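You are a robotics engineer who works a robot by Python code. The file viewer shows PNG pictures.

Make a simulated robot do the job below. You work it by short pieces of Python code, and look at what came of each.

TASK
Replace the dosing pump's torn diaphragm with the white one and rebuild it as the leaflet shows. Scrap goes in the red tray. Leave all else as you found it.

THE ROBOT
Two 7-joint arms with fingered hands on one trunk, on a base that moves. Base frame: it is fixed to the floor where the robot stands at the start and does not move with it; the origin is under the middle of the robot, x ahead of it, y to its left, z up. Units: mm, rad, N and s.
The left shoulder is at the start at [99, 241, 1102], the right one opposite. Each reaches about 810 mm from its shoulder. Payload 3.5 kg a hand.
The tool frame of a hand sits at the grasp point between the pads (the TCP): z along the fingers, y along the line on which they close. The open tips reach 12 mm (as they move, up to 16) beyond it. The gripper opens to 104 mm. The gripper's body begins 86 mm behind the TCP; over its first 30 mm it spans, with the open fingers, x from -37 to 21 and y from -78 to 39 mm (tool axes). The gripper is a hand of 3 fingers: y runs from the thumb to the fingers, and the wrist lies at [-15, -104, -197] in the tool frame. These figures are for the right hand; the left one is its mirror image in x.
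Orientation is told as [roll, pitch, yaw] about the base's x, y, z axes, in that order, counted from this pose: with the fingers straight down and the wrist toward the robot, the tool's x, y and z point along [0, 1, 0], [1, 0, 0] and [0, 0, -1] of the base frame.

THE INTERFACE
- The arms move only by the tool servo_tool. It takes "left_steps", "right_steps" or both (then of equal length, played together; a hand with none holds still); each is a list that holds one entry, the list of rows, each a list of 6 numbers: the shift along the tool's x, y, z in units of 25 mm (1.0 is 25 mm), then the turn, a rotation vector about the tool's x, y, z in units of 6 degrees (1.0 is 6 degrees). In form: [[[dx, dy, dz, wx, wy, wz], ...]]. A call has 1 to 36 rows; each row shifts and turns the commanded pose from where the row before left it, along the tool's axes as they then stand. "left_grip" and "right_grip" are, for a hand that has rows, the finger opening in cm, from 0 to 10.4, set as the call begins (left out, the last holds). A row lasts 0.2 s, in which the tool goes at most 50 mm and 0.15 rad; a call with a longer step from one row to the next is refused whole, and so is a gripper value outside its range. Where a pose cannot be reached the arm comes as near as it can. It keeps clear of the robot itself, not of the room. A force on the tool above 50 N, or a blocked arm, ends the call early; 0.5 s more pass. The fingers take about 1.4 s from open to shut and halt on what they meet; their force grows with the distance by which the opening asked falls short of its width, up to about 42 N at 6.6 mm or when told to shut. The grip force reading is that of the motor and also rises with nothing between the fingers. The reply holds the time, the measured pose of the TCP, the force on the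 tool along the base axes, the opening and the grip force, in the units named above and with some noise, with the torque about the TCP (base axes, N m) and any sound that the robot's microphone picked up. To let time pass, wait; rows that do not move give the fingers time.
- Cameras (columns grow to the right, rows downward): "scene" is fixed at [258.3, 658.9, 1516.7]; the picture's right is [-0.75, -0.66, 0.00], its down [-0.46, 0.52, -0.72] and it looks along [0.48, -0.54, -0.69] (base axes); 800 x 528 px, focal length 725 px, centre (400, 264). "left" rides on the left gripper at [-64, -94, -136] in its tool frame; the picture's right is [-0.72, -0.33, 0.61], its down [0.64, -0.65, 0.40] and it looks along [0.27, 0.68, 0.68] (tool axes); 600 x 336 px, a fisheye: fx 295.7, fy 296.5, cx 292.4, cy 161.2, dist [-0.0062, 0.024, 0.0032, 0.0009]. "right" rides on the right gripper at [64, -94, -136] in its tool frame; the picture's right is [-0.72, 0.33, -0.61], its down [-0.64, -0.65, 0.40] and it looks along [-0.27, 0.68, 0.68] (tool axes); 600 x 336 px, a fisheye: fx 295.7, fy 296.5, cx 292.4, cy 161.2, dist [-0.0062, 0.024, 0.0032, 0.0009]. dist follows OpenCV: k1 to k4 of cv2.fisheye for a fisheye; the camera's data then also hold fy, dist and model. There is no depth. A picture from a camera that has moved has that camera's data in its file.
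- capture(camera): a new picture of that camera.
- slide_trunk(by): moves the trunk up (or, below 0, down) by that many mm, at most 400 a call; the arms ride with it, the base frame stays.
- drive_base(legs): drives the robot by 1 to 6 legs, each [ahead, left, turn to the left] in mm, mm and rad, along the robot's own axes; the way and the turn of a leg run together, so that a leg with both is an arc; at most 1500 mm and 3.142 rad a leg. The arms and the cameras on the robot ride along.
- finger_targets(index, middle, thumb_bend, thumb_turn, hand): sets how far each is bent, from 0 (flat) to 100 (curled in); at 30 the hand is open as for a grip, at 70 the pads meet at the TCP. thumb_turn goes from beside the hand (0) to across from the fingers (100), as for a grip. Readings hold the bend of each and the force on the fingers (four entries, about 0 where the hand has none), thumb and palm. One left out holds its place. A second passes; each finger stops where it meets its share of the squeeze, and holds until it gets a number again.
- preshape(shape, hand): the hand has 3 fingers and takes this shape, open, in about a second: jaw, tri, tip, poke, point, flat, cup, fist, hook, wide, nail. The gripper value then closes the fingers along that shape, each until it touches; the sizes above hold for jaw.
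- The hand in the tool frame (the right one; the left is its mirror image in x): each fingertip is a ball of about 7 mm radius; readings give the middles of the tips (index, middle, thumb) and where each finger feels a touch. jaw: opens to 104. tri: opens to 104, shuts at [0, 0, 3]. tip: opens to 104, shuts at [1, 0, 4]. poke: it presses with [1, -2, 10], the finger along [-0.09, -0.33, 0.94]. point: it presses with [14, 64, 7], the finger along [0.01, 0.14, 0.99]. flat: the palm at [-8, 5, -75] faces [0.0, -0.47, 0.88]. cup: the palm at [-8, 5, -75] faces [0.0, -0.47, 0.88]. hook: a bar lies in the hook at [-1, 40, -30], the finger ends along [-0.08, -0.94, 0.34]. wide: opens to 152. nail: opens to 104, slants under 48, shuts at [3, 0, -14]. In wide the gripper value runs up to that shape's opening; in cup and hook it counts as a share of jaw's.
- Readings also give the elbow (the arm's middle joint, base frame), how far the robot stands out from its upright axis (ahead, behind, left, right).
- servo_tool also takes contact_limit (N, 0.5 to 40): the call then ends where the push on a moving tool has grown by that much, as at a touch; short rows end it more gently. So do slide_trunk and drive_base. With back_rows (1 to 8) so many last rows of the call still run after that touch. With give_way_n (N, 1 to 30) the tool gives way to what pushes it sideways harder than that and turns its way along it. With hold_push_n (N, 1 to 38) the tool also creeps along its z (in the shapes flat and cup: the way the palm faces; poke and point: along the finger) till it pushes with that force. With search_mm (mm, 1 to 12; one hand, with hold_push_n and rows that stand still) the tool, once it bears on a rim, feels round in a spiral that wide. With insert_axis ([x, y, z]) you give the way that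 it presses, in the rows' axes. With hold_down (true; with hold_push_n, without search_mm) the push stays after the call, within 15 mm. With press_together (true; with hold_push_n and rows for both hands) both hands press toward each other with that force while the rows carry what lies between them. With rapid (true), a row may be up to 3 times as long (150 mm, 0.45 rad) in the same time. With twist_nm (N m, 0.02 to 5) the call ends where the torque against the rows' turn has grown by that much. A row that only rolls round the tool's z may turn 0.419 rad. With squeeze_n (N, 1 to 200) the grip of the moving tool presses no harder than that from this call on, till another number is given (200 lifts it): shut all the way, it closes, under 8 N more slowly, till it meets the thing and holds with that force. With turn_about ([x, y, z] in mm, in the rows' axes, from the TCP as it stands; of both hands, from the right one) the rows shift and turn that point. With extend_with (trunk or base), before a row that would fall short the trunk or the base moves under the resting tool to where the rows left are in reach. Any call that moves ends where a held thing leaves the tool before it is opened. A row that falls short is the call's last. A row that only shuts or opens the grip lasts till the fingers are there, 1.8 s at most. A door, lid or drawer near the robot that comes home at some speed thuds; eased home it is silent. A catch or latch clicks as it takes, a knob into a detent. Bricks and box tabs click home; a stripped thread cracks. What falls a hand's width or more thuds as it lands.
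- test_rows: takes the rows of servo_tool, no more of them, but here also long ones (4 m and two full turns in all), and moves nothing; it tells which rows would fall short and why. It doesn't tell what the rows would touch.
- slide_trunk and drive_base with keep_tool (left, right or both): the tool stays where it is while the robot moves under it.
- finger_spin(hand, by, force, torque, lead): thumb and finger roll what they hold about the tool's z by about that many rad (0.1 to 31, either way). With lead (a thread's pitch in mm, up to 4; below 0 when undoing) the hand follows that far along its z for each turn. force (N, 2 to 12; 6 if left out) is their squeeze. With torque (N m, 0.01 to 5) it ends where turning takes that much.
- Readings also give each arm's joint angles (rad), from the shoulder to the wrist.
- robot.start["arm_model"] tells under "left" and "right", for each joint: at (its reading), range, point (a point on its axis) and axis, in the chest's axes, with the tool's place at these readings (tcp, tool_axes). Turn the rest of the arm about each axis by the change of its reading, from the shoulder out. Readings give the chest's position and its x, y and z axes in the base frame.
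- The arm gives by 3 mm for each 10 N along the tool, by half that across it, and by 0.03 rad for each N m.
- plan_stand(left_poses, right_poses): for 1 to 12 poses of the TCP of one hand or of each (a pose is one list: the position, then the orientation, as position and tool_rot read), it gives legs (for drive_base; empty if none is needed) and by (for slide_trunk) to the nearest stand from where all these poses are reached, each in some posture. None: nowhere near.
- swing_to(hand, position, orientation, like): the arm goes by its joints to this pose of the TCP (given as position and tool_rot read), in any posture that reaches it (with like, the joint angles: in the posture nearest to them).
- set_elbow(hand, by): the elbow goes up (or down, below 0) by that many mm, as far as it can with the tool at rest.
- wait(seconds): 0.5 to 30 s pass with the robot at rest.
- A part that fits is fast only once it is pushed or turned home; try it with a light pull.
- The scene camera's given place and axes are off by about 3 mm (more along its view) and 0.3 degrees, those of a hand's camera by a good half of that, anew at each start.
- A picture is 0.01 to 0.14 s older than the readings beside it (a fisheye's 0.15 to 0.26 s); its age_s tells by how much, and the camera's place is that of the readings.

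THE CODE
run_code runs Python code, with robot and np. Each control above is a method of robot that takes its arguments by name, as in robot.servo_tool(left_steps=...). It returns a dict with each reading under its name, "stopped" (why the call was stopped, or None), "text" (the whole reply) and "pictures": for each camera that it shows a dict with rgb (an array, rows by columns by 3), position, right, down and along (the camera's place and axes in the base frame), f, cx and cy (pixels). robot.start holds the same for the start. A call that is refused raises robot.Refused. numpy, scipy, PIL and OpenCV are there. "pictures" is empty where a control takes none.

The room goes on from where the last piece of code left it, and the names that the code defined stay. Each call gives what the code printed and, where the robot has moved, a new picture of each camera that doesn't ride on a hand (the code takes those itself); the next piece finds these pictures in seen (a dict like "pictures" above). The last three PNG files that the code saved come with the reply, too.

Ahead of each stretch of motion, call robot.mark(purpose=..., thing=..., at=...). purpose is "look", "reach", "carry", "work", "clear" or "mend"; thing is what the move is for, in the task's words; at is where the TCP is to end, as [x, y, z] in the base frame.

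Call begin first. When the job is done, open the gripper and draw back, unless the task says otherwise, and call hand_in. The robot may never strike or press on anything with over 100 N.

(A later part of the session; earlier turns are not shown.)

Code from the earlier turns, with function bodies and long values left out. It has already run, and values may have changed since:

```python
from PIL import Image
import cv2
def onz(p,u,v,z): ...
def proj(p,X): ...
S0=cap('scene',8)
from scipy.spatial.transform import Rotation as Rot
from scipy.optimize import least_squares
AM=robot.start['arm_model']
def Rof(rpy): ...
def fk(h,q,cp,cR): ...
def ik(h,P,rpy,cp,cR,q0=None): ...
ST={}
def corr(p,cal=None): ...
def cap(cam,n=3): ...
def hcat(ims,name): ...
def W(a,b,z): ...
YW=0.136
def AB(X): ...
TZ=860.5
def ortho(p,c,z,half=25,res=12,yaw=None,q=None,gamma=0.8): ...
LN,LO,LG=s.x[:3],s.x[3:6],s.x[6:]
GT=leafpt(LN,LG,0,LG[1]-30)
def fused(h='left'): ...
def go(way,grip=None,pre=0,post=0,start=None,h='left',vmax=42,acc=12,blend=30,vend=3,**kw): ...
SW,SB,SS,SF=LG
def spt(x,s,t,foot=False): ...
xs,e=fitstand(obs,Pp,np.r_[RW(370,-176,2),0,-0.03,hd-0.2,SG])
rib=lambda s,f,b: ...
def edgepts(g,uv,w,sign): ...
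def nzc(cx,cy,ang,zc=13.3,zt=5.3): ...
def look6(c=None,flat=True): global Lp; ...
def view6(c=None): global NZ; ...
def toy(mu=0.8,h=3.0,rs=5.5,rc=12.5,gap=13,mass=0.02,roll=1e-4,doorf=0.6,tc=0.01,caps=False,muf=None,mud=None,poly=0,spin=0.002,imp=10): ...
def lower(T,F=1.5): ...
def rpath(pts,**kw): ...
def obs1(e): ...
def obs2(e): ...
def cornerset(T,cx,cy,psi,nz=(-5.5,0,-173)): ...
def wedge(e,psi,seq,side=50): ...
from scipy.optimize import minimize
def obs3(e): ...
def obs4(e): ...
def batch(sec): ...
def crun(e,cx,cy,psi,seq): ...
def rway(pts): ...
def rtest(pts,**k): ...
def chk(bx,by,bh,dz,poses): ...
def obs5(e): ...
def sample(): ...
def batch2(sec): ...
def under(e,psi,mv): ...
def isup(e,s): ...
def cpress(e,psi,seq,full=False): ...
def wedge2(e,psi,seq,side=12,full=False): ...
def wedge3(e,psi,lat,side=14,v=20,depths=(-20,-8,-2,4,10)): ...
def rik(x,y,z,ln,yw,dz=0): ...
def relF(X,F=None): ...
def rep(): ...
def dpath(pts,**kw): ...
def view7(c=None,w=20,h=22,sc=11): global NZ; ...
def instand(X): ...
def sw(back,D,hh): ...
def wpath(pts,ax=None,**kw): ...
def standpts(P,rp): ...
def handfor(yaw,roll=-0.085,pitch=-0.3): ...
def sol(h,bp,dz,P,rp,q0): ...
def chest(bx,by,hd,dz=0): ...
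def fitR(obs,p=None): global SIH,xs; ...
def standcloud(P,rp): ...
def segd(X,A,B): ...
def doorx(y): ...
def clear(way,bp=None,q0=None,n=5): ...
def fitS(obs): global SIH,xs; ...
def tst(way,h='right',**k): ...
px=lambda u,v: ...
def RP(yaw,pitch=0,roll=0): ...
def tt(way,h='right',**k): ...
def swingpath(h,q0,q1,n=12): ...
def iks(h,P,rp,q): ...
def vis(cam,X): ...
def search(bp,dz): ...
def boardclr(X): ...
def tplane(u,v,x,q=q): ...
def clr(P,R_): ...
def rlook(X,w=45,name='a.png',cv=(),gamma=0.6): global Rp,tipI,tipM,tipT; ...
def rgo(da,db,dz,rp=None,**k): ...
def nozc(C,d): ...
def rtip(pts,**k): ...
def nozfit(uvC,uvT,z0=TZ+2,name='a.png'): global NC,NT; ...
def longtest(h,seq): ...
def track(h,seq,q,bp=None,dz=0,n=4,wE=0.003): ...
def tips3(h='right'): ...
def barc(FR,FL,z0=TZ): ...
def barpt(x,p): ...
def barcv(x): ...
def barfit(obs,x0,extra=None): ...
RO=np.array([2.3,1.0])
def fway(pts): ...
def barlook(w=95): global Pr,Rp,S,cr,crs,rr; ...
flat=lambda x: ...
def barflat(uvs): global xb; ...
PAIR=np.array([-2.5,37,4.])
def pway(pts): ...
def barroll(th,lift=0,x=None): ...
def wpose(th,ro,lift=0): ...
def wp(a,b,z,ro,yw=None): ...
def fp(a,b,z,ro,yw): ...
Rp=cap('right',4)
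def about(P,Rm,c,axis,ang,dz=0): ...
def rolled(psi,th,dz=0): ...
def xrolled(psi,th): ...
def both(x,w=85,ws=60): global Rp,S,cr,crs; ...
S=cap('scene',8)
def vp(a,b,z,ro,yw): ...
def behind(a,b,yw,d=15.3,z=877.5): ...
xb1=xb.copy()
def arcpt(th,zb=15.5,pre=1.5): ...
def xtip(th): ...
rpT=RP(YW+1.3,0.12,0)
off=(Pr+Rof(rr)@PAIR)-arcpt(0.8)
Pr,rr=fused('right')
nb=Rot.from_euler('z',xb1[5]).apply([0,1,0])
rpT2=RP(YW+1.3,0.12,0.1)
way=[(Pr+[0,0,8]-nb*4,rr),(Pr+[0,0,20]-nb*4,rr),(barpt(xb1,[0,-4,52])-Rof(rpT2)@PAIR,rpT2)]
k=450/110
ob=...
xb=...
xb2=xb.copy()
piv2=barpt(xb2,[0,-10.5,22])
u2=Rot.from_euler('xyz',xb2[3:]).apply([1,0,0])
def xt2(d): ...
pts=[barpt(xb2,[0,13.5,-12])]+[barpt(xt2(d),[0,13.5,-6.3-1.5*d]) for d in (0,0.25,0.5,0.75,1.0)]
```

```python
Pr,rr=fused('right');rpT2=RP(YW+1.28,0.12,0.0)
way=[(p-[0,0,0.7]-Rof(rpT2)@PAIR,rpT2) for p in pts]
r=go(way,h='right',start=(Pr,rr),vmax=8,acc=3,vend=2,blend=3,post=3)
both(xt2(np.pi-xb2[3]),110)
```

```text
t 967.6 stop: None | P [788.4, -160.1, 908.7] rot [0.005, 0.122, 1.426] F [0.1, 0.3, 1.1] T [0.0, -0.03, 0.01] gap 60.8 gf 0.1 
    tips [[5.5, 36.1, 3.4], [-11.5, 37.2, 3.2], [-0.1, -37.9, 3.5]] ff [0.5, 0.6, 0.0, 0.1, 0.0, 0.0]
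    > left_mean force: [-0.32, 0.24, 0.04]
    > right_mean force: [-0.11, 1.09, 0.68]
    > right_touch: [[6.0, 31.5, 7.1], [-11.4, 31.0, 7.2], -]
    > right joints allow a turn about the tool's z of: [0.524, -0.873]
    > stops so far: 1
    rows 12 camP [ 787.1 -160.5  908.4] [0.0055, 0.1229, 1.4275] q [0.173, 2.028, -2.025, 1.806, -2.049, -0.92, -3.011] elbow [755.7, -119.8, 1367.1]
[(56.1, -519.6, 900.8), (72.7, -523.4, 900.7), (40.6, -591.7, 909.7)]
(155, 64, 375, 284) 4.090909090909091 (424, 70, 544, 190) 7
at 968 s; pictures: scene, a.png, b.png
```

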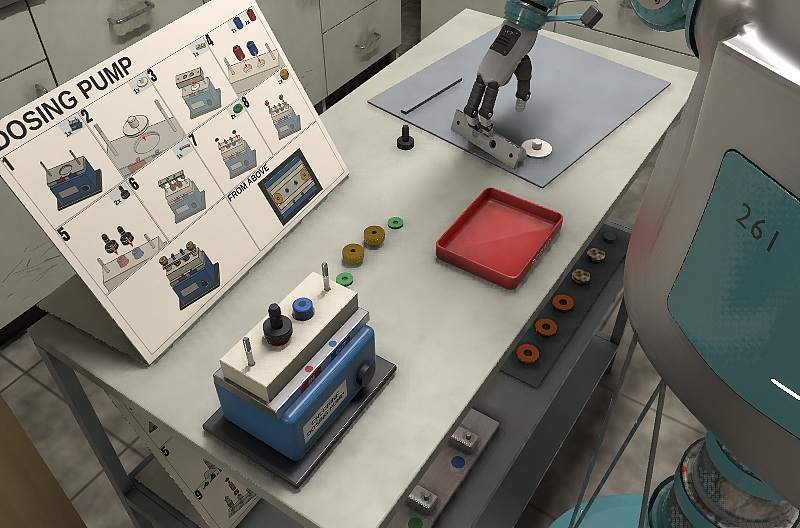

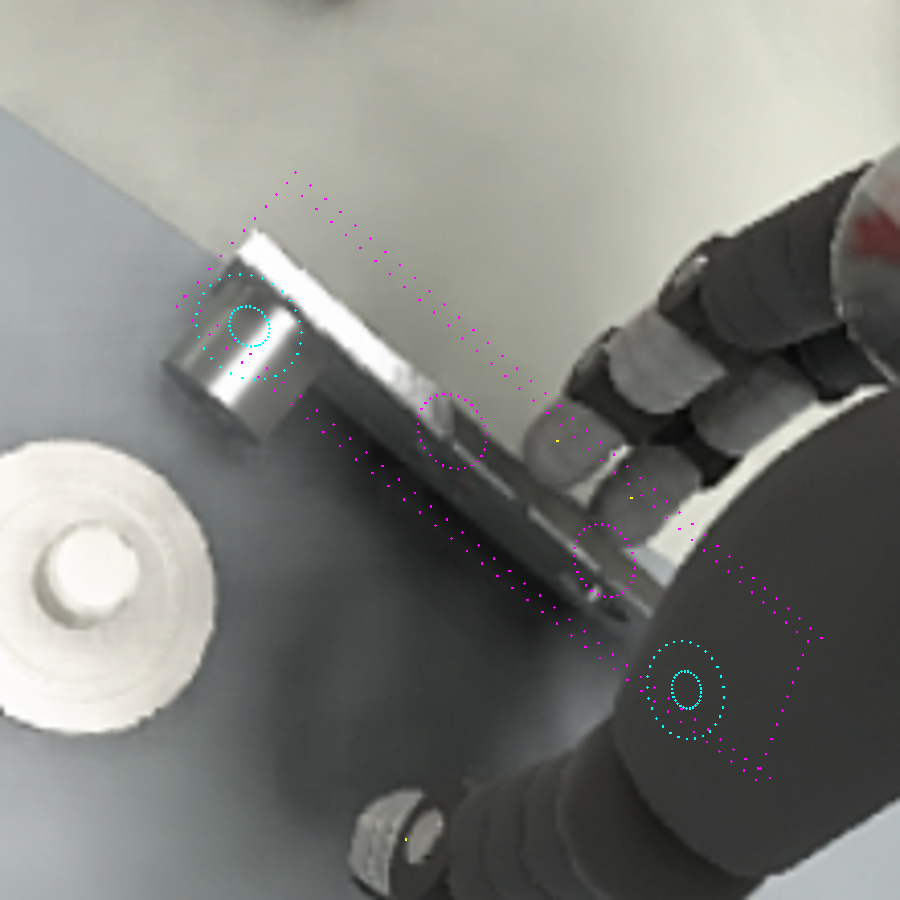

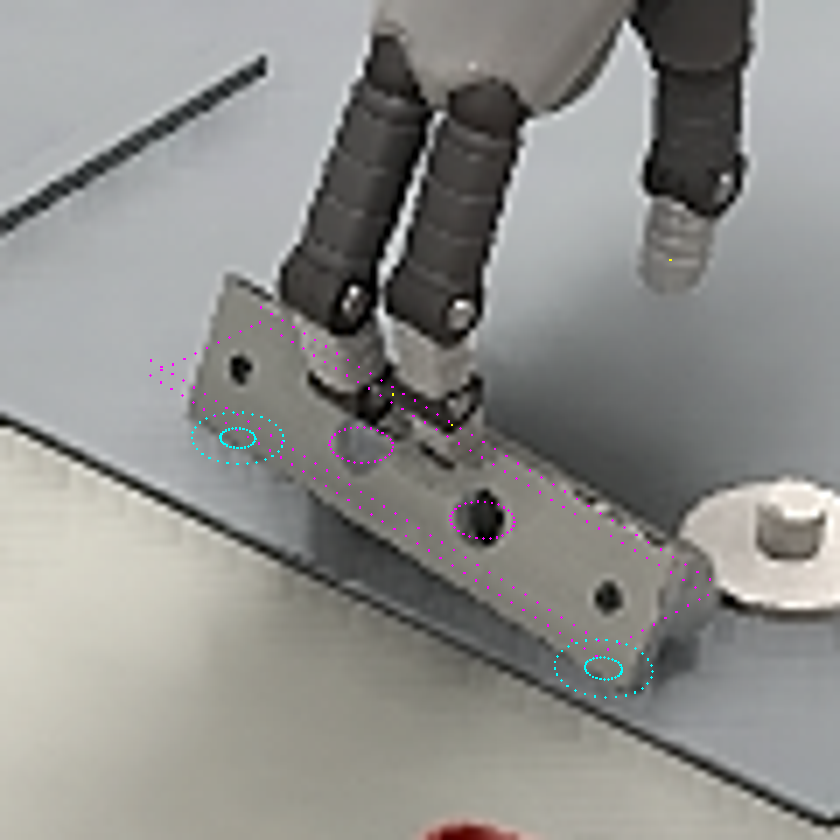

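```python
k=450/110
ob=[(Rp,[-70,17,0],(155+255/k,64+230/k)),(Rp,[-70,17,4],(155+236/k,64+252/k)),(S,[-58,0,0],(424+608/7,70+596/7)),(S,[-19,0,0],(424+484/7,70+517/7)),(S,[58,0,0],(424+240/7,70+368/7)),(S,[70,17,0],(424+230/7,70+274/7)),(S,[70,-17,0],(424+188/7,70+414/7))]
xb=barfit([(p,b,np.array(uv)-0.5-(RO if p['cam']=='right' else 0)) for p,b,uv in ob],xt2(0.35),lambda x:[(barpt(x,[s,-10.5,22])[2]-TZ-3.5) for s in (-58,58)])
print('rims',AB(barpt(xb,[-58,-10.5,22])),AB(barpt(xb,[58,-10.5,22])),'corner mid',AB(barpt(xb,[0,17,0])))
```

```text
centre (63.5, -522.7, 882.4) roll 1.98 pitch -0.00 yaw(rel) -0.30 res [-0.1  0.4  0.5 -0.3  0.6  0.1 -0.1  0.   0.5  0.   0.4  0.3 -0.7  0.1 -0.1  0.3]
corners [(-1.4, -495.6, 866.6), (-5.4, -508.5, 897.8), (132.4, -536.9, 867.0), (128.4, -549.7, 898.3)]
rims (3.4, -520.9, 863.9) (114.2, -555.1, 864.3) corner mid (61.5, -529.1, 898.0)
at 968 s; pictures: none, as the robot has not moved
```

```python
q=corr(Rp);e=[(216,590),(60,439),(80,733),(165,478),(180,690),(0,452),(0,715)]
P_=np.array([onz(q,155+u/k-.5-RO[0],64+v/k-.5-RO[1],TZ+6.5) for u,v in e])
s=least_squares(lambda x:np.linalg.norm(P_[:,:2]-x[:2],axis=1)-x[2],[735,-180,25]);DC=np.r_[s.x[:2],TZ+6.5];print(AB(DC),s.x[2],s.fun.round(1))
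print('knob top',[AB(onz(q,155+93/k-.5-RO[0],64+567/k-.5-RO[1],z)) for z in (876,880,884)])
piv3=barpt(xb,[0,-10.5,22]);u3=Rot.from_euler('xyz',xb[3:]).apply([1,0,0]);xb3=xb.copy()
def xt3(d): Q=Rot.from_rotvec(u3*d);return np.r_[piv3+Q.apply(xb3[:3]-piv3),(Q*Rot.from_euler('xyz',xb3[3:])).as_euler('xyz')]
f=barpt(xt3(np.pi-xb[3]),[-58,0,22]);print('front foot lands',AB(f),'gap',np.linalg.norm((f-DC)[:2])-10.5-s.x[2])
```

```text
(-8.1, -563.3, 867.0) 24.30962123645438 [ 0.1 -0.3 -0.4  0.2 -0.1  0.   0.4]
knob top [(-7.3, -562.2, 876.0), (-7.8, -563.3, 880.0), (-8.4, -564.4, 884.0)]
front foot lands (0.3, -531.0, 863.9) gap -1.40253050552435
at 968 s; pictures: none, as the robot has not moved
```

```python
Pr,rr=fused('right');n3=np.cross([0,0,1],u3)
r=go([(Pr-n3*12+[0,0,0.3],rr)],h='right',start=(Pr,rr),vmax=4,acc=3,vend=2,post=2)
both(xt3(0.35),110)
```

```text
t 969.0 stop: None | P [786.1, -173.0, 910.1] rot [0.005, 0.122, 1.426] F [-0.5, 0.9, 0.3] T [0.05, 0.01, 0.04] gap 61.1 gf 0.1 
    tips [[6.4, 36.9, 4.1], [-10.2, 38.0, 3.5], [-0.1, -37.9, 3.5]] ff [0.3, 0.3, 0.0, 0.0, 0.1, 0.1]
    > left_mean force: [-0.13, 0.2, 0.02]
    > right_mean force: [-0.17, 0.54, -0.03]
    > right joints allow a turn about the tool's z of: [0.524, -0.873]
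    > stops so far: 1
    rows 4 camP [ 785.2 -172.1  908.3] [0.0074, 0.1241, 1.4275] q [0.176, 2.011, -2.07, 1.775, -2.046, -0.962, -3.018] elbow [755.5, -123.7, 1363.3]
[(51.5, -530.5, 900.7), (67.8, -534.1, 901.0), (36.7, -603.5, 910.4)]
(156, 67, 376, 287) 4.090909090909091 (427, 68, 547, 188) 7
at 969 s; pictures: scene, a.png, b.png
```

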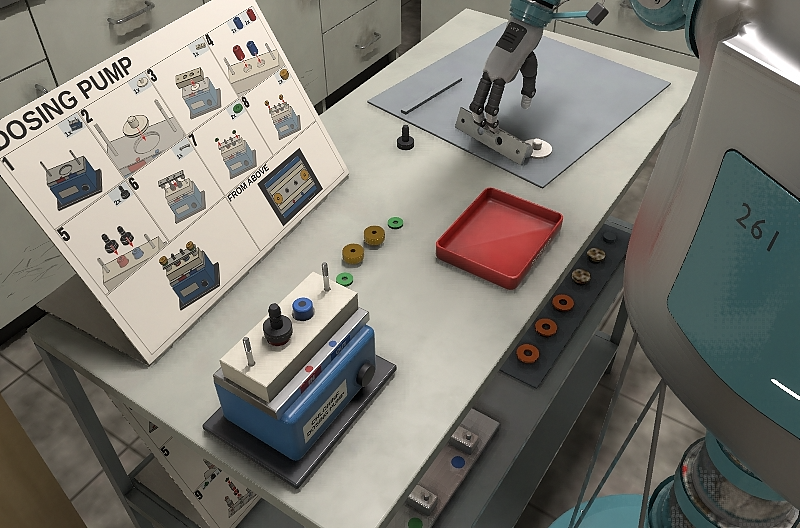

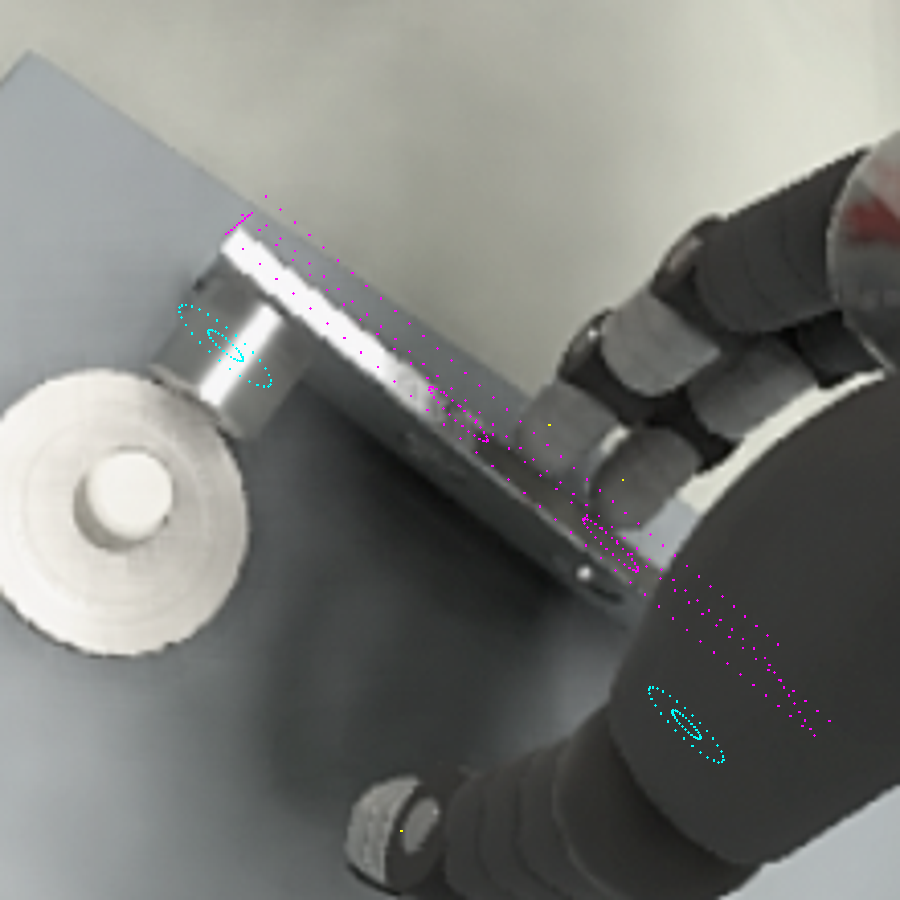

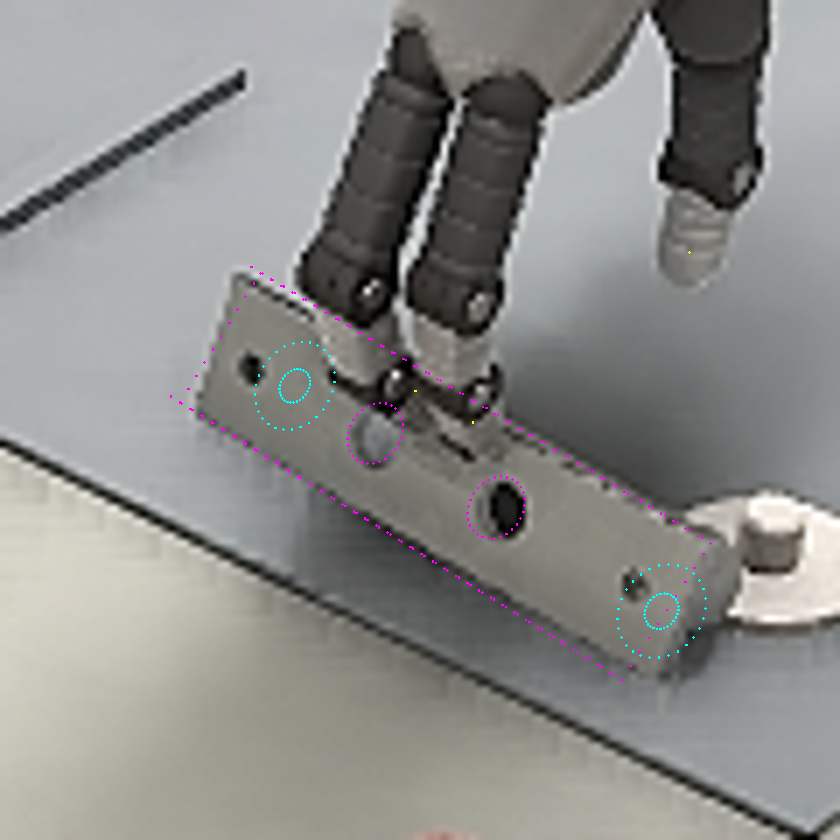

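```python
import inspect
S=cap('scene',4);Rp=cap('right',4)
Image.fromarray(S['rgb']).resize((1600,1056),Image.LANCZOS).save('s.png')
Image.fromarray((255*(Rp['rgb']/255.)**0.7).astype(np.uint8)).resize((1200,672),Image.LANCZOS).save('r.png')
im=ortho(S,W(90,-450,0),864,half=(250,200),res=2.5);Image.fromarray(im).save('o.png')
print(xb,AB(xb[:3]))
```

```text
[ 795.17 -126.4   882.42    1.98   -0.     -0.15] (63.5, -522.7, 882.4)
at 969 s; pictures: s.png, r.png, o.png
```

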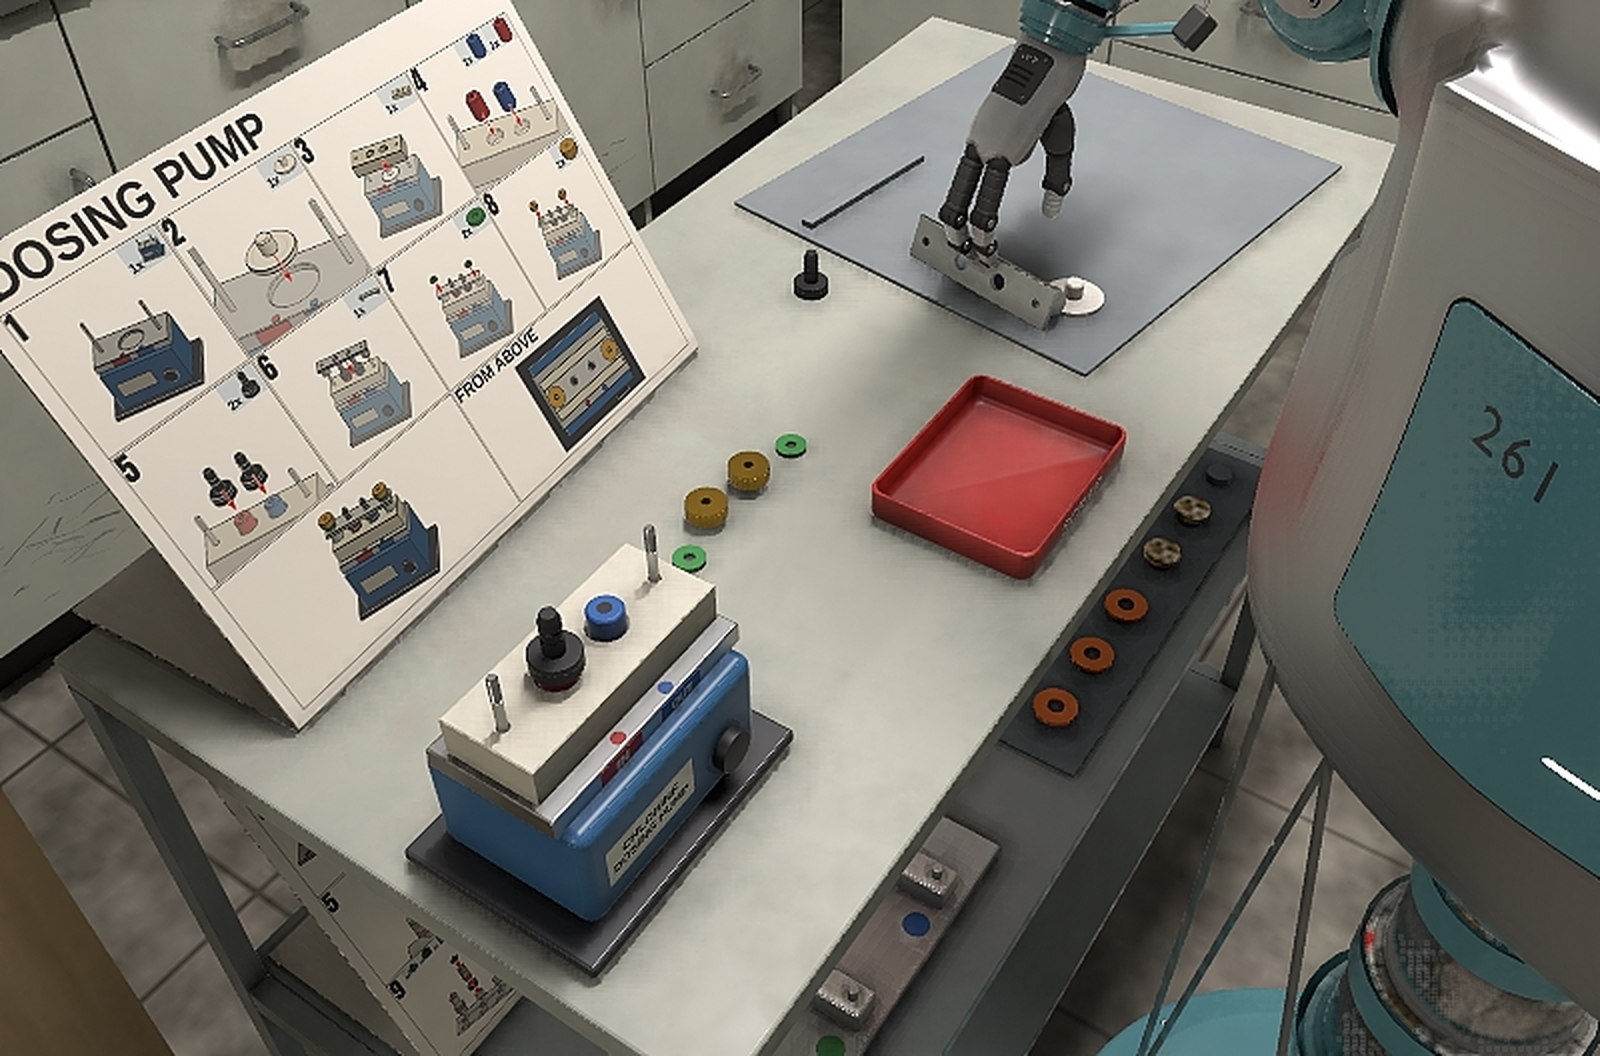

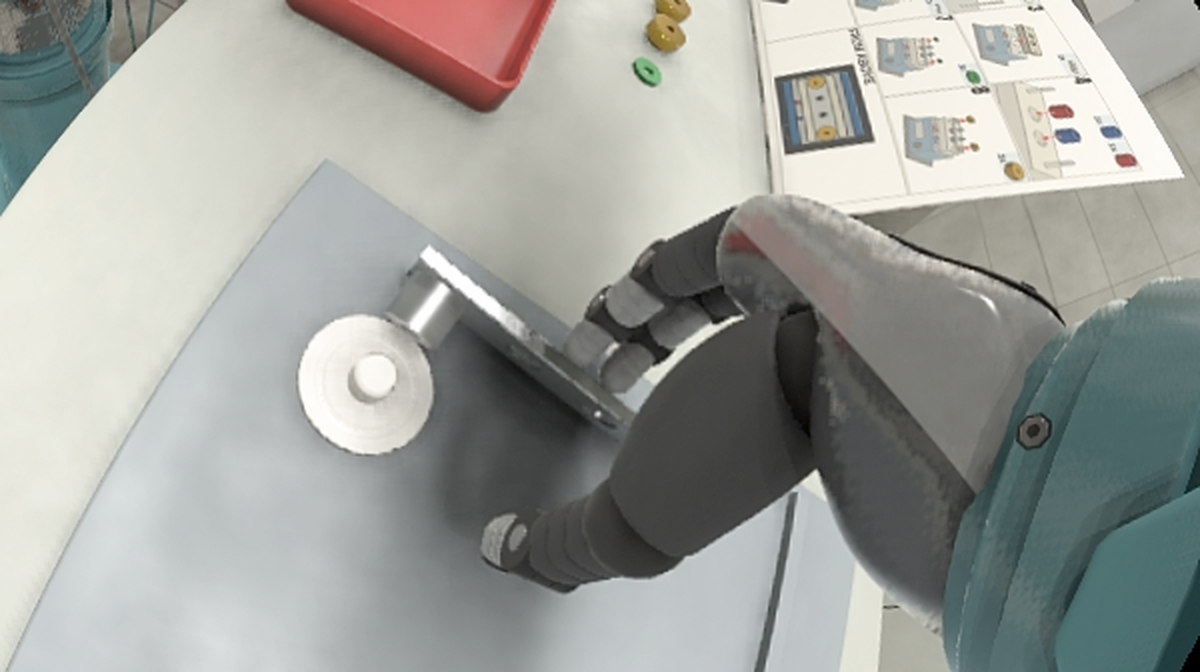

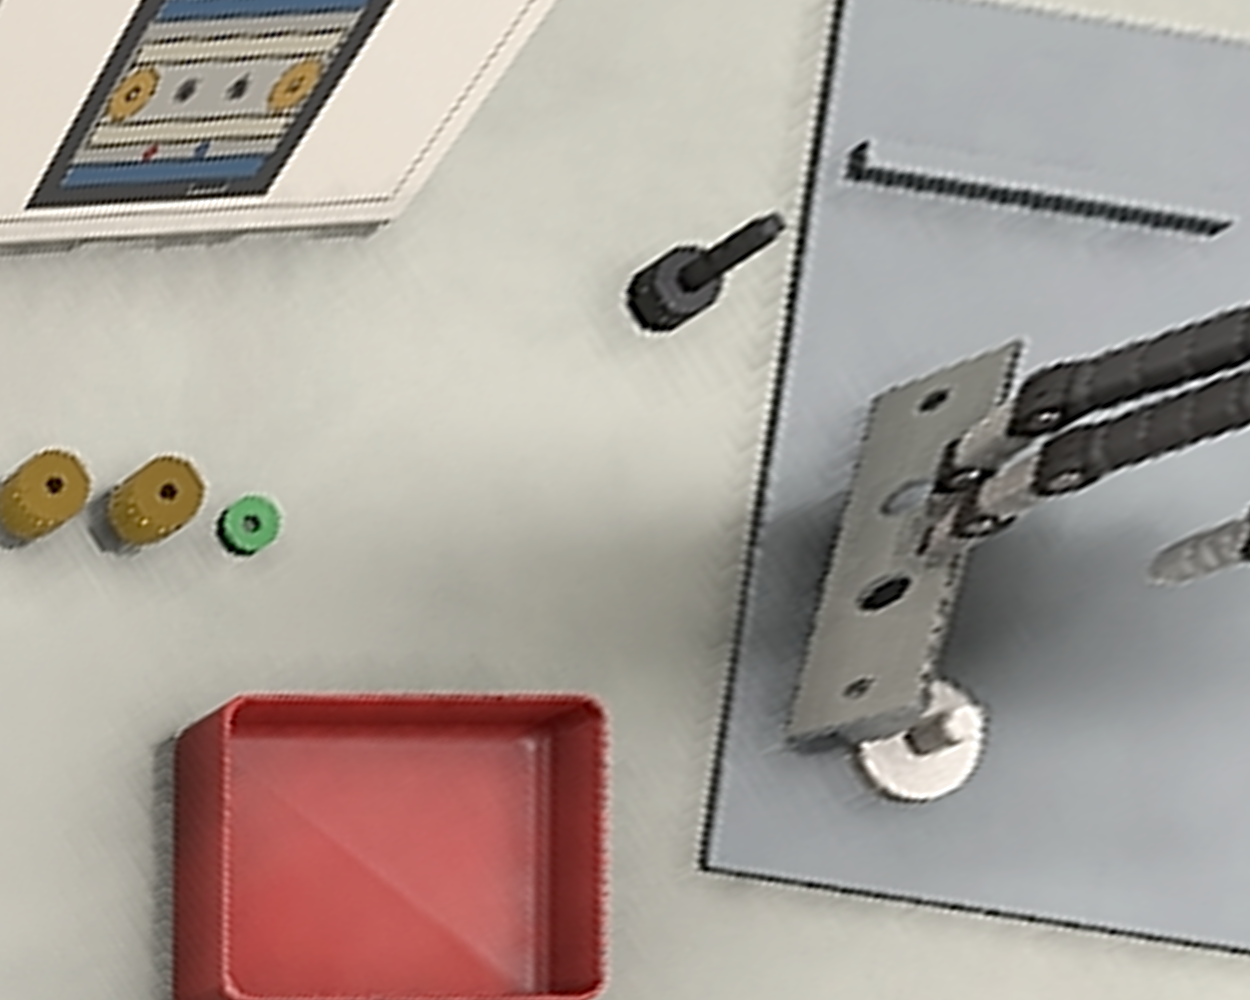

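```python
print(AM['right']['range']);print({k:v for k,v in ST.items() if k.startswith(('trunk','chest','robot','stands'))})
rng=np.random.default_rng(0)
def best(h,bp,dz,P,rp,n=14):
    rg=np.array(AM[h]['range']);out=[]
    cp,cR=chest(*bp,dz)
    for i in range(n):
        q0=rg[:,0]+(0.1+0.8*rng.random(7))*(rg[:,1]-rg[:,0])
        q,err,mg=ik(h,P,rp,cp,cR,q0)
        if err<2 and not any(np.abs(q-o[0]).max()<0.3 for o in out): out.append((q,mg.min(),fk(h,q,cp,cR)[2][3]))
    return sorted(out,key=lambda o:-o[1])
Ppick=W(60,-533,881);rpick=RP(YW+np.pi/2-0.30,-0.38)
for bp in [(170,-90,-0.1),(170,-90,0.3),(170,-90,0.7),(255,34,1.216)]:
  for dz in (-200,-50):
    print(bp,dz)
    for q,m,E in best('right',bp,dz,Ppick,rpick)[:3]: print('   ',q.round(2),round(m,2),AB(E))
```

```text
[[-1.15192, 2.96706], [-0.40143, 2.56563], [-2.56563, 2.56563], [0.03491, 2.51327], [-2.86234, 2.86234], [-2.00713, 2.00713], [-3.00197, 3.00197]]
{'trunk travel left (down, up)': [-353.0, 401.0], 'robot x, y, heading': [254.9, 34.0, 1.216], 'stands out': [640.0, 240.0, 335.0, 650.0], 'chest position': [266.1, 62.9, 1260.5], 'chest axes': [[0.3474, 0.9336, -0.0879], [-0.9372, 0.3487, 0.0], [0.0306, 0.0824, 0.9961]]}
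(170, -90, -0.1) -200
    [ 1.92  0.35 -0.9   1.36  1.84 -1.27 -0.54] 0.73 (-182.1, -819.9, 879.1)
    [ 2.32  0.47 -1.58  1.36 -0.68  0.92  2.35] 0.65 (-209.7, -844.7, 973.7)
    [ 2.79  0.27 -2.42  1.36 -2.76 -0.84 -1.47] 0.11 (-235.9, -786.4, 1082.0)
(170, -90, -0.1) -50
    [ 1.8   0.38 -1.54  1.13 -0.76  0.89  2.05] 0.78 (-233.1, -810.0, 1032.5)
    [ 1.48  0.27 -0.9   1.13  1.76 -1.19 -0.9 ] 0.67 (-234.4, -782.7, 957.3)
    [ 2.23  0.18 -2.46  1.13 -2.68 -0.81 -1.75] 0.1 (-224.5, -763.1, 1137.3)
(170, -90, 0.3) -200
    [ 1.65  1.07 -0.59  1.81  1.95 -1.28 -0.39] 0.7 (-152.4, -837.6, 857.5)
    [-0.54  1.91  1.32  1.81  2.39 -0.92 -0.66] 0.48 (-193.4, -862.3, 957.2)
    [ 0.03  2.1   0.53  1.81 -0.26  0.76  2.1 ] 0.46 (-215.9, -843.6, 1035.0)
(170, -90, 0.3) -50
    [ 1.06  0.91 -0.49  1.68  1.76 -1.16 -0.7 ] 0.83 (-208.9, -819.5, 926.9)
    [ 1.78  1.15 -1.55  1.68 -0.84  0.75  2.19] 0.81 (-209.4, -853.7, 1038.6)
    [-0.65  2.19  0.58  1.68  0.04  0.57  1.55] 0.38 (-197.9, -825.2, 1140.9)
(170, -90, 0.7) -200
    [-0.15  1.22  1.38  1.92  2.11 -1.47 -0.48] 0.53 (-159.3, -782.5, 830.9)
    [ 1.51  2.13 -0.87  1.92 -0.42  1.02  2.14] 0.44 (-234.3, -798.9, 983.6)
    [-0.45  1.23  1.59  1.92 -0.96  1.38  2.6 ] 0.4 (-174.9, -793.2, 852.3)
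(170, -90, 0.7) -50
    [-0.39  1.12  0.93  1.9  -1.13  1.11  2.32] 0.61 (-223.2, -808.2, 952.1)
    [-0.14  1.02  0.84  1.9   1.88 -1.27 -0.76] 0.61 (-216.7, -788.3, 913.6)
    [ 0.97  1.96 -1.06  1.9  -0.19  0.66  1.61] 0.61 (-211.7, -809.6, 1128.8)
(255, 34, 1.216) -200
    [-1.08  0.33  2.06  1.29 -0.6   1.96  1.89] 0.05 (-183.0, -555.7, 904.8)
    [-1.03  0.35  2.12  1.29  2.49 -2.   -1.2 ] 0.01 (-175.9, -556.4, 892.6)
(255, 34, 1.216) -50
    [-0.91  0.25  1.8   1.57 -0.89  1.77  1.81] 0.24 (-219.0, -583.1, 951.2)
    [-0.88  0.26  1.83  1.57  2.22 -1.8  -1.3 ] 0.21 (-215.0, -580.5, 942.8)
    [ 0.82  2.41 -2.42  1.57 -2.44 -1.61 -2.73] 0.15 (-51.7, -513.5, 1219.7)
at 969 s; pictures: none, as the robot has not moved
```

```python
Ppl=W(-6,0,1035);rpl=RP(YW,-np.pi/2+0.02)
print(Rof(rpl).round(2))
for h,bps in (('right',[(170,-90,-0.1),(100,100,0.5),(0,100,0.6),(0,250,0.4),(-50,400,0.144),(50,300,0.6)]),('left',[(170,-90,-0.1),(50,-90,-0.1),(-50,0,0)])):
 for bp in bps:
  for dz in (-200,-50):
    print(h,bp,dz,AB([bp[0],bp[1],0]))
    for q,m,E in best(h,bp,dz,Ppl,rpl,10)[:2]: print('   ',q.round(2),round(m,2),AB(E))
```

```text
[[-0.14  0.02  0.99]
 [ 0.99  0.    0.14]
 [ 0.    1.   -0.02]]
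right (170, -90, -0.1) -200 (-550.0, -396.8, 0.0)
right (170, -90, -0.1) -50 (-550.0, -396.8, 0.0)
right (100, 100, 0.5) -200 (-591.9, -198.8, 0.0)
    [ 1.56 -0.09 -1.04  1.91  2.    1.54 -2.39] 0.32 (-113.8, -223.6, 771.9)
    [ 1.55 -0.1  -1.02  1.91 -1.16 -1.52  0.74] 0.31 (-116.9, -221.9, 768.0)
right (100, 100, 0.5) -50 (-591.9, -198.8, 0.0)
    [ 1.05 -0.02 -1.09  1.67 -1.45 -1.39  1.19] 0.38 (-204.9, -279.0, 841.4)
    [ 1.03 -0.03 -1.07  1.67  1.67  1.37 -1.96] 0.38 (-208.9, -277.8, 838.2)
right (0, 100, 0.6) -200 (-690.9, -184.4, 0.0)
    [ 1.5   0.15 -0.81  1.88  2.08  1.31 -2.29] 0.55 (-182.2, -230.9, 757.8)
    [ 1.48  0.13 -0.78  1.88 -1.07 -1.29  0.83] 0.53 (-186.4, -227.2, 753.0)
right (0, 100, 0.6) -50 (-690.9, -184.4, 0.0)
    [ 1.07  0.16 -0.87  1.59 -1.4  -1.23  1.33] 0.57 (-265.5, -274.6, 849.0)
    [ 1.03  0.14 -0.82  1.59  1.7   1.18 -1.82] 0.54 (-274.1, -270.0, 841.9)
right (0, 250, 0.4) -200 (-669.4, -35.9, 0.0)
    [ 1.38  0.2  -0.72  2.17 -0.9  -1.22  0.74] 0.34 (-194.6, -204.2, 728.5)
    [ 1.47  0.29 -0.82  2.17  2.28  1.32 -2.31] 0.34 (-179.5, -225.7, 752.1)
right (0, 250, 0.4) -50 (-669.4, -35.9, 0.0)
    [ 0.91  0.29 -0.82  1.9  -1.33 -1.07  1.3 ] 0.61 (-296.3, -254.5, 821.7)
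    [ 0.87  0.25 -0.77  1.9   1.79  1.02 -1.86] 0.61 (-305.4, -246.8, 813.7)
right (-50, 400, 0.144) -200 (-697.3, 119.7, 0.0)
    [ 1.44  0.37 -0.72  2.08 -0.67 -1.01  1.  ] 0.43 (-279.7, -213.1, 751.4)
    [-0.78  2.49  1.33  2.08 -0.44 -1.51  1.8 ] 0.07 (-283.7, -281.1, 971.4)
right (-50, 400, 0.144) -50 (-697.3, 119.7, 0.0)
    [ 0.99  0.38 -0.81  1.8  -1.25 -0.83  1.57] 0.72 (-379.1, -214.7, 843.6)
    [ 0.91  0.3  -0.69  1.8   1.84  0.72 -1.62] 0.71 (-390.7, -193.7, 824.9)
right (50, 300, 0.6) -200 (-612.7, 6.4, 0.0)
right (50, 300, 0.6) -50 (-612.7, 6.4, 0.0)
    [ 0.43  0.41 -0.41  2.38 -1.35 -0.95  1.09] 0.13 (-294.9, -226.3, 774.3)
    [ 0.46  0.47 -0.47  2.38  1.81  1.03 -2.03] 0.13 (-279.9, -239.0, 784.1)
left (170, -90, -0.1) -200 (-550.0, -396.8, 0.0)
    [-0.76  0.74  1.63  2.44  2.36  0.35 -0.87] 0.07 (-460.9, 60.7, 830.3)
    [ 0.47  0.61  1.28  2.44  1.11 -0.74 -0.03] 0.07 (-274.5, -15.5, 665.1)
left (170, -90, -0.1) -50 (-550.0, -396.8, 0.0)
    [ 0.12  0.2   1.02  2.29  1.75 -0.42 -1.06] 0.23 (-389.9, -102.3, 760.1)
    [ 1.32  2.05 -1.72  2.29  1.76  1.35 -0.44] 0.23 (-408.8, 104.8, 1104.3)
left (50, -90, -0.1) -200 (-668.7, -379.6, 0.0)
    [ 0.58  0.77  0.8   2.19  0.64 -0.47  0.21] 0.33 (-352.5, 20.6, 696.6)
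    [ 0.46  0.84  0.82  2.19 -2.67  0.41 -2.69] 0.2 (-371.8, 41.0, 711.1)
left (50, -90, -0.1) -50 (-668.7, -379.6, 0.0)
    [ 0.42  0.31  0.73  1.98  1.62 -0.33 -1.18] 0.53 (-413.1, -81.0, 773.7)
    [ 0.19  0.58  0.58  1.98  0.65  0.06 -0.01] 0.53 (-452.4, -2.0, 804.4)
left (-50, 0, 0) -200 (-754.8, -276.2, 0.0)
    [ 1.1   0.68 -0.02  2.01 -0.22 -0.53  0.79] 0.5 (-366.7, 101.1, 722.7)
    [ 1.83  1.29 -1.19  2.01  2.5   0.89 -1.27] 0.37 (-406.9, 202.3, 883.4)
left (-50, 0, 0) -50 (-754.8, -276.2, 0.0)
    [ 0.69  0.51 -0.05  1.72 -1.52 -0.26  1.93] 0.79 (-453.8, 70.4, 818.4)
    [ 0.71  0.29  0.15  1.72  1.07  0.03 -0.84] 0.69 (-449.7, 14.1, 798.3)
at 969 s; pictures: none, as the robot has not moved
```

```python
import types
G=globals()
print([k for k,v in G.items() if isinstance(v,types.FunctionType)])
print([k for k,v in G.items() if isinstance(v,dict) and 'rgb' in v])
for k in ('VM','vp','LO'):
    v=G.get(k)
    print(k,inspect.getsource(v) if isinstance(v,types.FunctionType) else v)
print([k for k,v in G.items() if isinstance(v,np.ndarray) and v.size<30])
```

```text
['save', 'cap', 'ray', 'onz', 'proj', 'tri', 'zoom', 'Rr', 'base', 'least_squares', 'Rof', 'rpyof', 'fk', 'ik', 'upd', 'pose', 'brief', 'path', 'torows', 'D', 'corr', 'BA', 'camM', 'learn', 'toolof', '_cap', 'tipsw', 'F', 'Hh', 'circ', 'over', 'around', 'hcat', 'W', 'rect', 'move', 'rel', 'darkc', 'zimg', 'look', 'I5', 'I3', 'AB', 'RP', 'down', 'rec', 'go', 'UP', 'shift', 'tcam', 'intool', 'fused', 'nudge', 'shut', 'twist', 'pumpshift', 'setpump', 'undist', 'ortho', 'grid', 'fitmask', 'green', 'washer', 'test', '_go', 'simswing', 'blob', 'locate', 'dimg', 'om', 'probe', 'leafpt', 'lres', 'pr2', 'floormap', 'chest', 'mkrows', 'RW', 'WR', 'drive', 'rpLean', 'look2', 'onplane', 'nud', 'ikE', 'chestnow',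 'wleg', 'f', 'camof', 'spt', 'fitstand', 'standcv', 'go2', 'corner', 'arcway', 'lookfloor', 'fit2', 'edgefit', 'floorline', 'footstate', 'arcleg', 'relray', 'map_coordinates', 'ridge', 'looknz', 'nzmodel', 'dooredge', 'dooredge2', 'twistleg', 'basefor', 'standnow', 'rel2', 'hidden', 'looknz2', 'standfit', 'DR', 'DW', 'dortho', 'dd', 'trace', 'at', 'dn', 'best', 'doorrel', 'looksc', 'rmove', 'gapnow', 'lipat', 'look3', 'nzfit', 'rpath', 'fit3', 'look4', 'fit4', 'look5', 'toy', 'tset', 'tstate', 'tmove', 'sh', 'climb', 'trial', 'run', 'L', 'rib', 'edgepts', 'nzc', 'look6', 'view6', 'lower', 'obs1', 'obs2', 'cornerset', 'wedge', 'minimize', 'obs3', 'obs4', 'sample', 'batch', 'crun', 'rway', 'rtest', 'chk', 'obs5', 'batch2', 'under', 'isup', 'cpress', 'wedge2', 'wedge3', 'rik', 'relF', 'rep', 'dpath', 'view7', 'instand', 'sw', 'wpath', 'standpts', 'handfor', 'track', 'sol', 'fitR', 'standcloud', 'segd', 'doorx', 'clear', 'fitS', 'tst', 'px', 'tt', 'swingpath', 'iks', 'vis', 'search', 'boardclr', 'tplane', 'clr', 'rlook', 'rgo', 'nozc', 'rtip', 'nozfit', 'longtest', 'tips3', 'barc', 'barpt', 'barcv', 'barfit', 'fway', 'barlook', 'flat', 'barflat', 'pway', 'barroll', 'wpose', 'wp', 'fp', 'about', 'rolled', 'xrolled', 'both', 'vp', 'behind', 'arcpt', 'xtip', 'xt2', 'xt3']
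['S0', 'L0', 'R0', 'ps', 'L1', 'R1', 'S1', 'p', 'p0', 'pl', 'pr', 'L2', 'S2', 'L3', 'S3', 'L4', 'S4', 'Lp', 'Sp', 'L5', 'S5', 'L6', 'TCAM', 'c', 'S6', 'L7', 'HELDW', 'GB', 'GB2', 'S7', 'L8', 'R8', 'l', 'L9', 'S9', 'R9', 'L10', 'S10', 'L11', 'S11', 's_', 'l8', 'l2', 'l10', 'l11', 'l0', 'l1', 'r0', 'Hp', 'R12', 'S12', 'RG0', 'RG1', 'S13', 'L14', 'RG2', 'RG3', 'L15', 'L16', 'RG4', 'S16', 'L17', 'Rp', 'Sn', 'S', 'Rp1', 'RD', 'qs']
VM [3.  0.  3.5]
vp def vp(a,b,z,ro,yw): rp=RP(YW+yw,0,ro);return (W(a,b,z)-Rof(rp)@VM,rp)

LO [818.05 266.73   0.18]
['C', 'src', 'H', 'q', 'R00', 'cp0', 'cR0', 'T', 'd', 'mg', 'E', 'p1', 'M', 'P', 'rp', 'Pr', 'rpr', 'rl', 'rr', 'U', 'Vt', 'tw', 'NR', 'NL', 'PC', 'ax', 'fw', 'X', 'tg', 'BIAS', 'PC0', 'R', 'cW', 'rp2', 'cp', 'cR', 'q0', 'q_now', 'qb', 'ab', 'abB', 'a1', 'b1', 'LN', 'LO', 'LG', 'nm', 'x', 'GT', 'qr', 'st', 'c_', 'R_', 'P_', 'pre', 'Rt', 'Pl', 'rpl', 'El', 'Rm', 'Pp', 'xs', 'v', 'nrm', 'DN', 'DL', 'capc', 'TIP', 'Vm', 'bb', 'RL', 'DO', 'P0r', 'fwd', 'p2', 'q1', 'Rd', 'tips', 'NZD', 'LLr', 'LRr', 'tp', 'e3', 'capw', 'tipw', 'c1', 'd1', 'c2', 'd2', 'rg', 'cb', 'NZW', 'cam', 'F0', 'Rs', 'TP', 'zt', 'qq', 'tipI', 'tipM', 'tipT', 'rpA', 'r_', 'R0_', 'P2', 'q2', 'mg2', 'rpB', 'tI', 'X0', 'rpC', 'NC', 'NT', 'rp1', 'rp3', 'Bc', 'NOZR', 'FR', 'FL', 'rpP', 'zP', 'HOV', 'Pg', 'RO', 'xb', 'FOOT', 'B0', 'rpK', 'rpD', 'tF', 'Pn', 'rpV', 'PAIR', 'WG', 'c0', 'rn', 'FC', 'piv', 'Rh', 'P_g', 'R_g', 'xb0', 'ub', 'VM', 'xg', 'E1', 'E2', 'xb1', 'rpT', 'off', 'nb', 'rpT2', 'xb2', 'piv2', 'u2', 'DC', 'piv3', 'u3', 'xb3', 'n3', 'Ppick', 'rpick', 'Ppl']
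at 969 s; pictures: none, as the robot has not moved
```

```python
print(LN,LO,LG,xs,GT)
hcat([Image.fromarray(S0['rgb']).crop((0,0,400,400)).resize((800,800),Image.LANCZOS),Image.fromarray(S['rgb']).crop((0,0,400,400)).resize((800,800),Image.LANCZOS)],'a.png')
```

```text
[844.74 274.19   0.09] [818.05 266.73   0.18] [418.05 301.12   1.06 189.85] [854.29 276.91 889.52   0.04  -0.33   0.15  -1.13 265.08] [ 975.78  286.2  1099.55]
at 969 s; pictures: a.png
```

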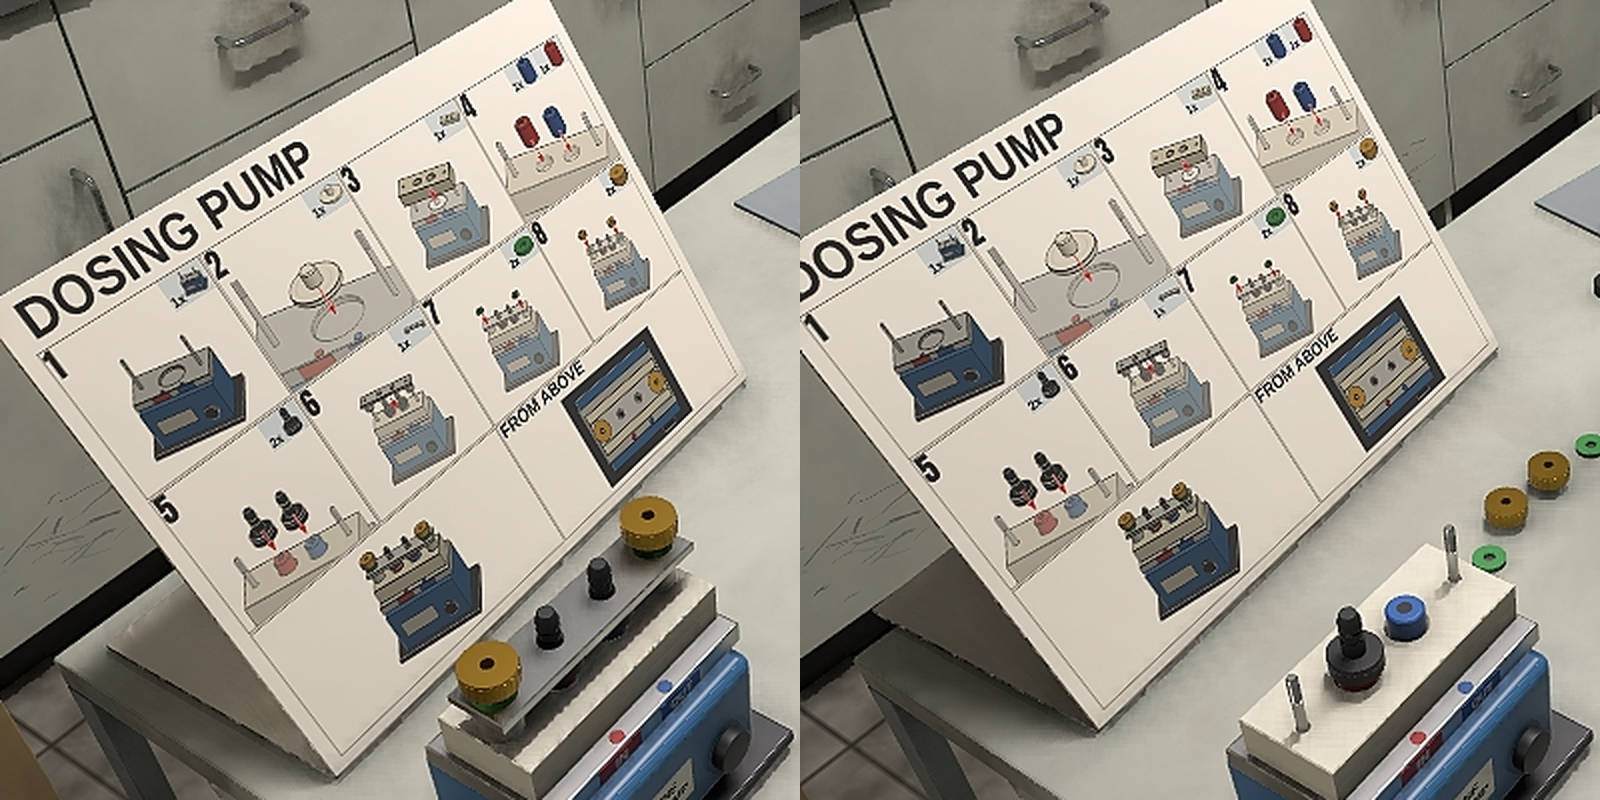

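```python
print(SS,SW,SB,SF)
XO=np.array([LO[0],LO[1],TZ+2,0,0,LO[2]])
def boardimg(p,x,res=2):
    s=np.linspace(195,-195,390*res);t=np.linspace(260,15,245*res);Sg,Tg=np.meshgrid(s,t)
    R=Rot.from_euler('xyz',x[3:6]).as_matrix();X=x[:3]+np.stack([Tg*np.cos(SS),Sg,Tg*np.sin(SS)],-1)@R.T
    uv=proj(corr(p),X.reshape(-1,3)).reshape(*Sg.shape,2).astype(np.float32)
    return cv2.remap(cv2.cvtColor(p['rgb'],cv2.COLOR_RGB2GRAY),uv[...,0],uv[...,1],cv2.INTER_LINEAR).astype(np.float32),uv
def standshift(p,x0,show=True):
    A,_=boardimg(S0,XO,1);m=np.ones(A.shape,bool);m[200:,:]=False;m[:,:30]=False
    def mk(y): return np.r_[XO[:2]+y[:2],XO[2:5],XO[5]+y[2]/200]
    y=np.array(x0,float)
    for sg in (8,4,2,1):
        bl=lambda I:cv2.GaussianBlur(I,(0,0),sg)-cv2.GaussianBlur(I,(0,0),sg*4)
        Ab=bl(A);s=least_squares(lambda y:(bl(boardimg(p,mk(y),1)[0])-Ab)[m][::5],y,diff_step=None,x_scale=1,jac='3-point',loss='soft_l1',f_scale=10) if False else minimize(lambda y:np.abs((bl(boardimg(p,mk(y),1)[0])-Ab)[m]).mean(),y,method='Nelder-Mead',options=dict(xatol=0.05,fatol=0.002,initial_simplex=y+np.vstack([np.zeros(3),np.eye(3)*sg])))
        y=s.x
    x=mk(y);print('shift xy',y[:2].round(1),'|',np.linalg.norm(y[:2]).round(1),'dyaw',round(y[2]/200,3),'cost',round(s.fun,2),'VL',AB(spt(x,209,0)),'VR',AB(spt(x,-209,0)),'top mid',spt(x,0,SB).round(1))
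    return x
xst=standshift(S,[48,-4,0])
hcat([Image.fromarray(boardimg(S0,XO)[0].astype(np.uint8)),Image.fromarray(boardimg(S,xst)[0].astype(np.uint8))],'a.png')
print('orig VL',AB(spt(XO,209,0)),'VR',AB(spt(XO,-209,0)), spt(XO,0,SB))
```

```text
1.0640269960968616 418.0507521283377 301.12412651026415 189.85115884839678
shift xy [48.6 -4.5] | 48.8 dyaw 0.022 cost 1.52 VL (178.1, 60.3, 862.5) VR (201.9, -357.0, 862.5) top mid [1009.8  291.5 1125.8]
orig VL (135.3, 72.0, 862.5) VR (149.9, -345.8, 862.5) [ 961.86  292.77 1125.78]
at 969 s; pictures: a.png
```

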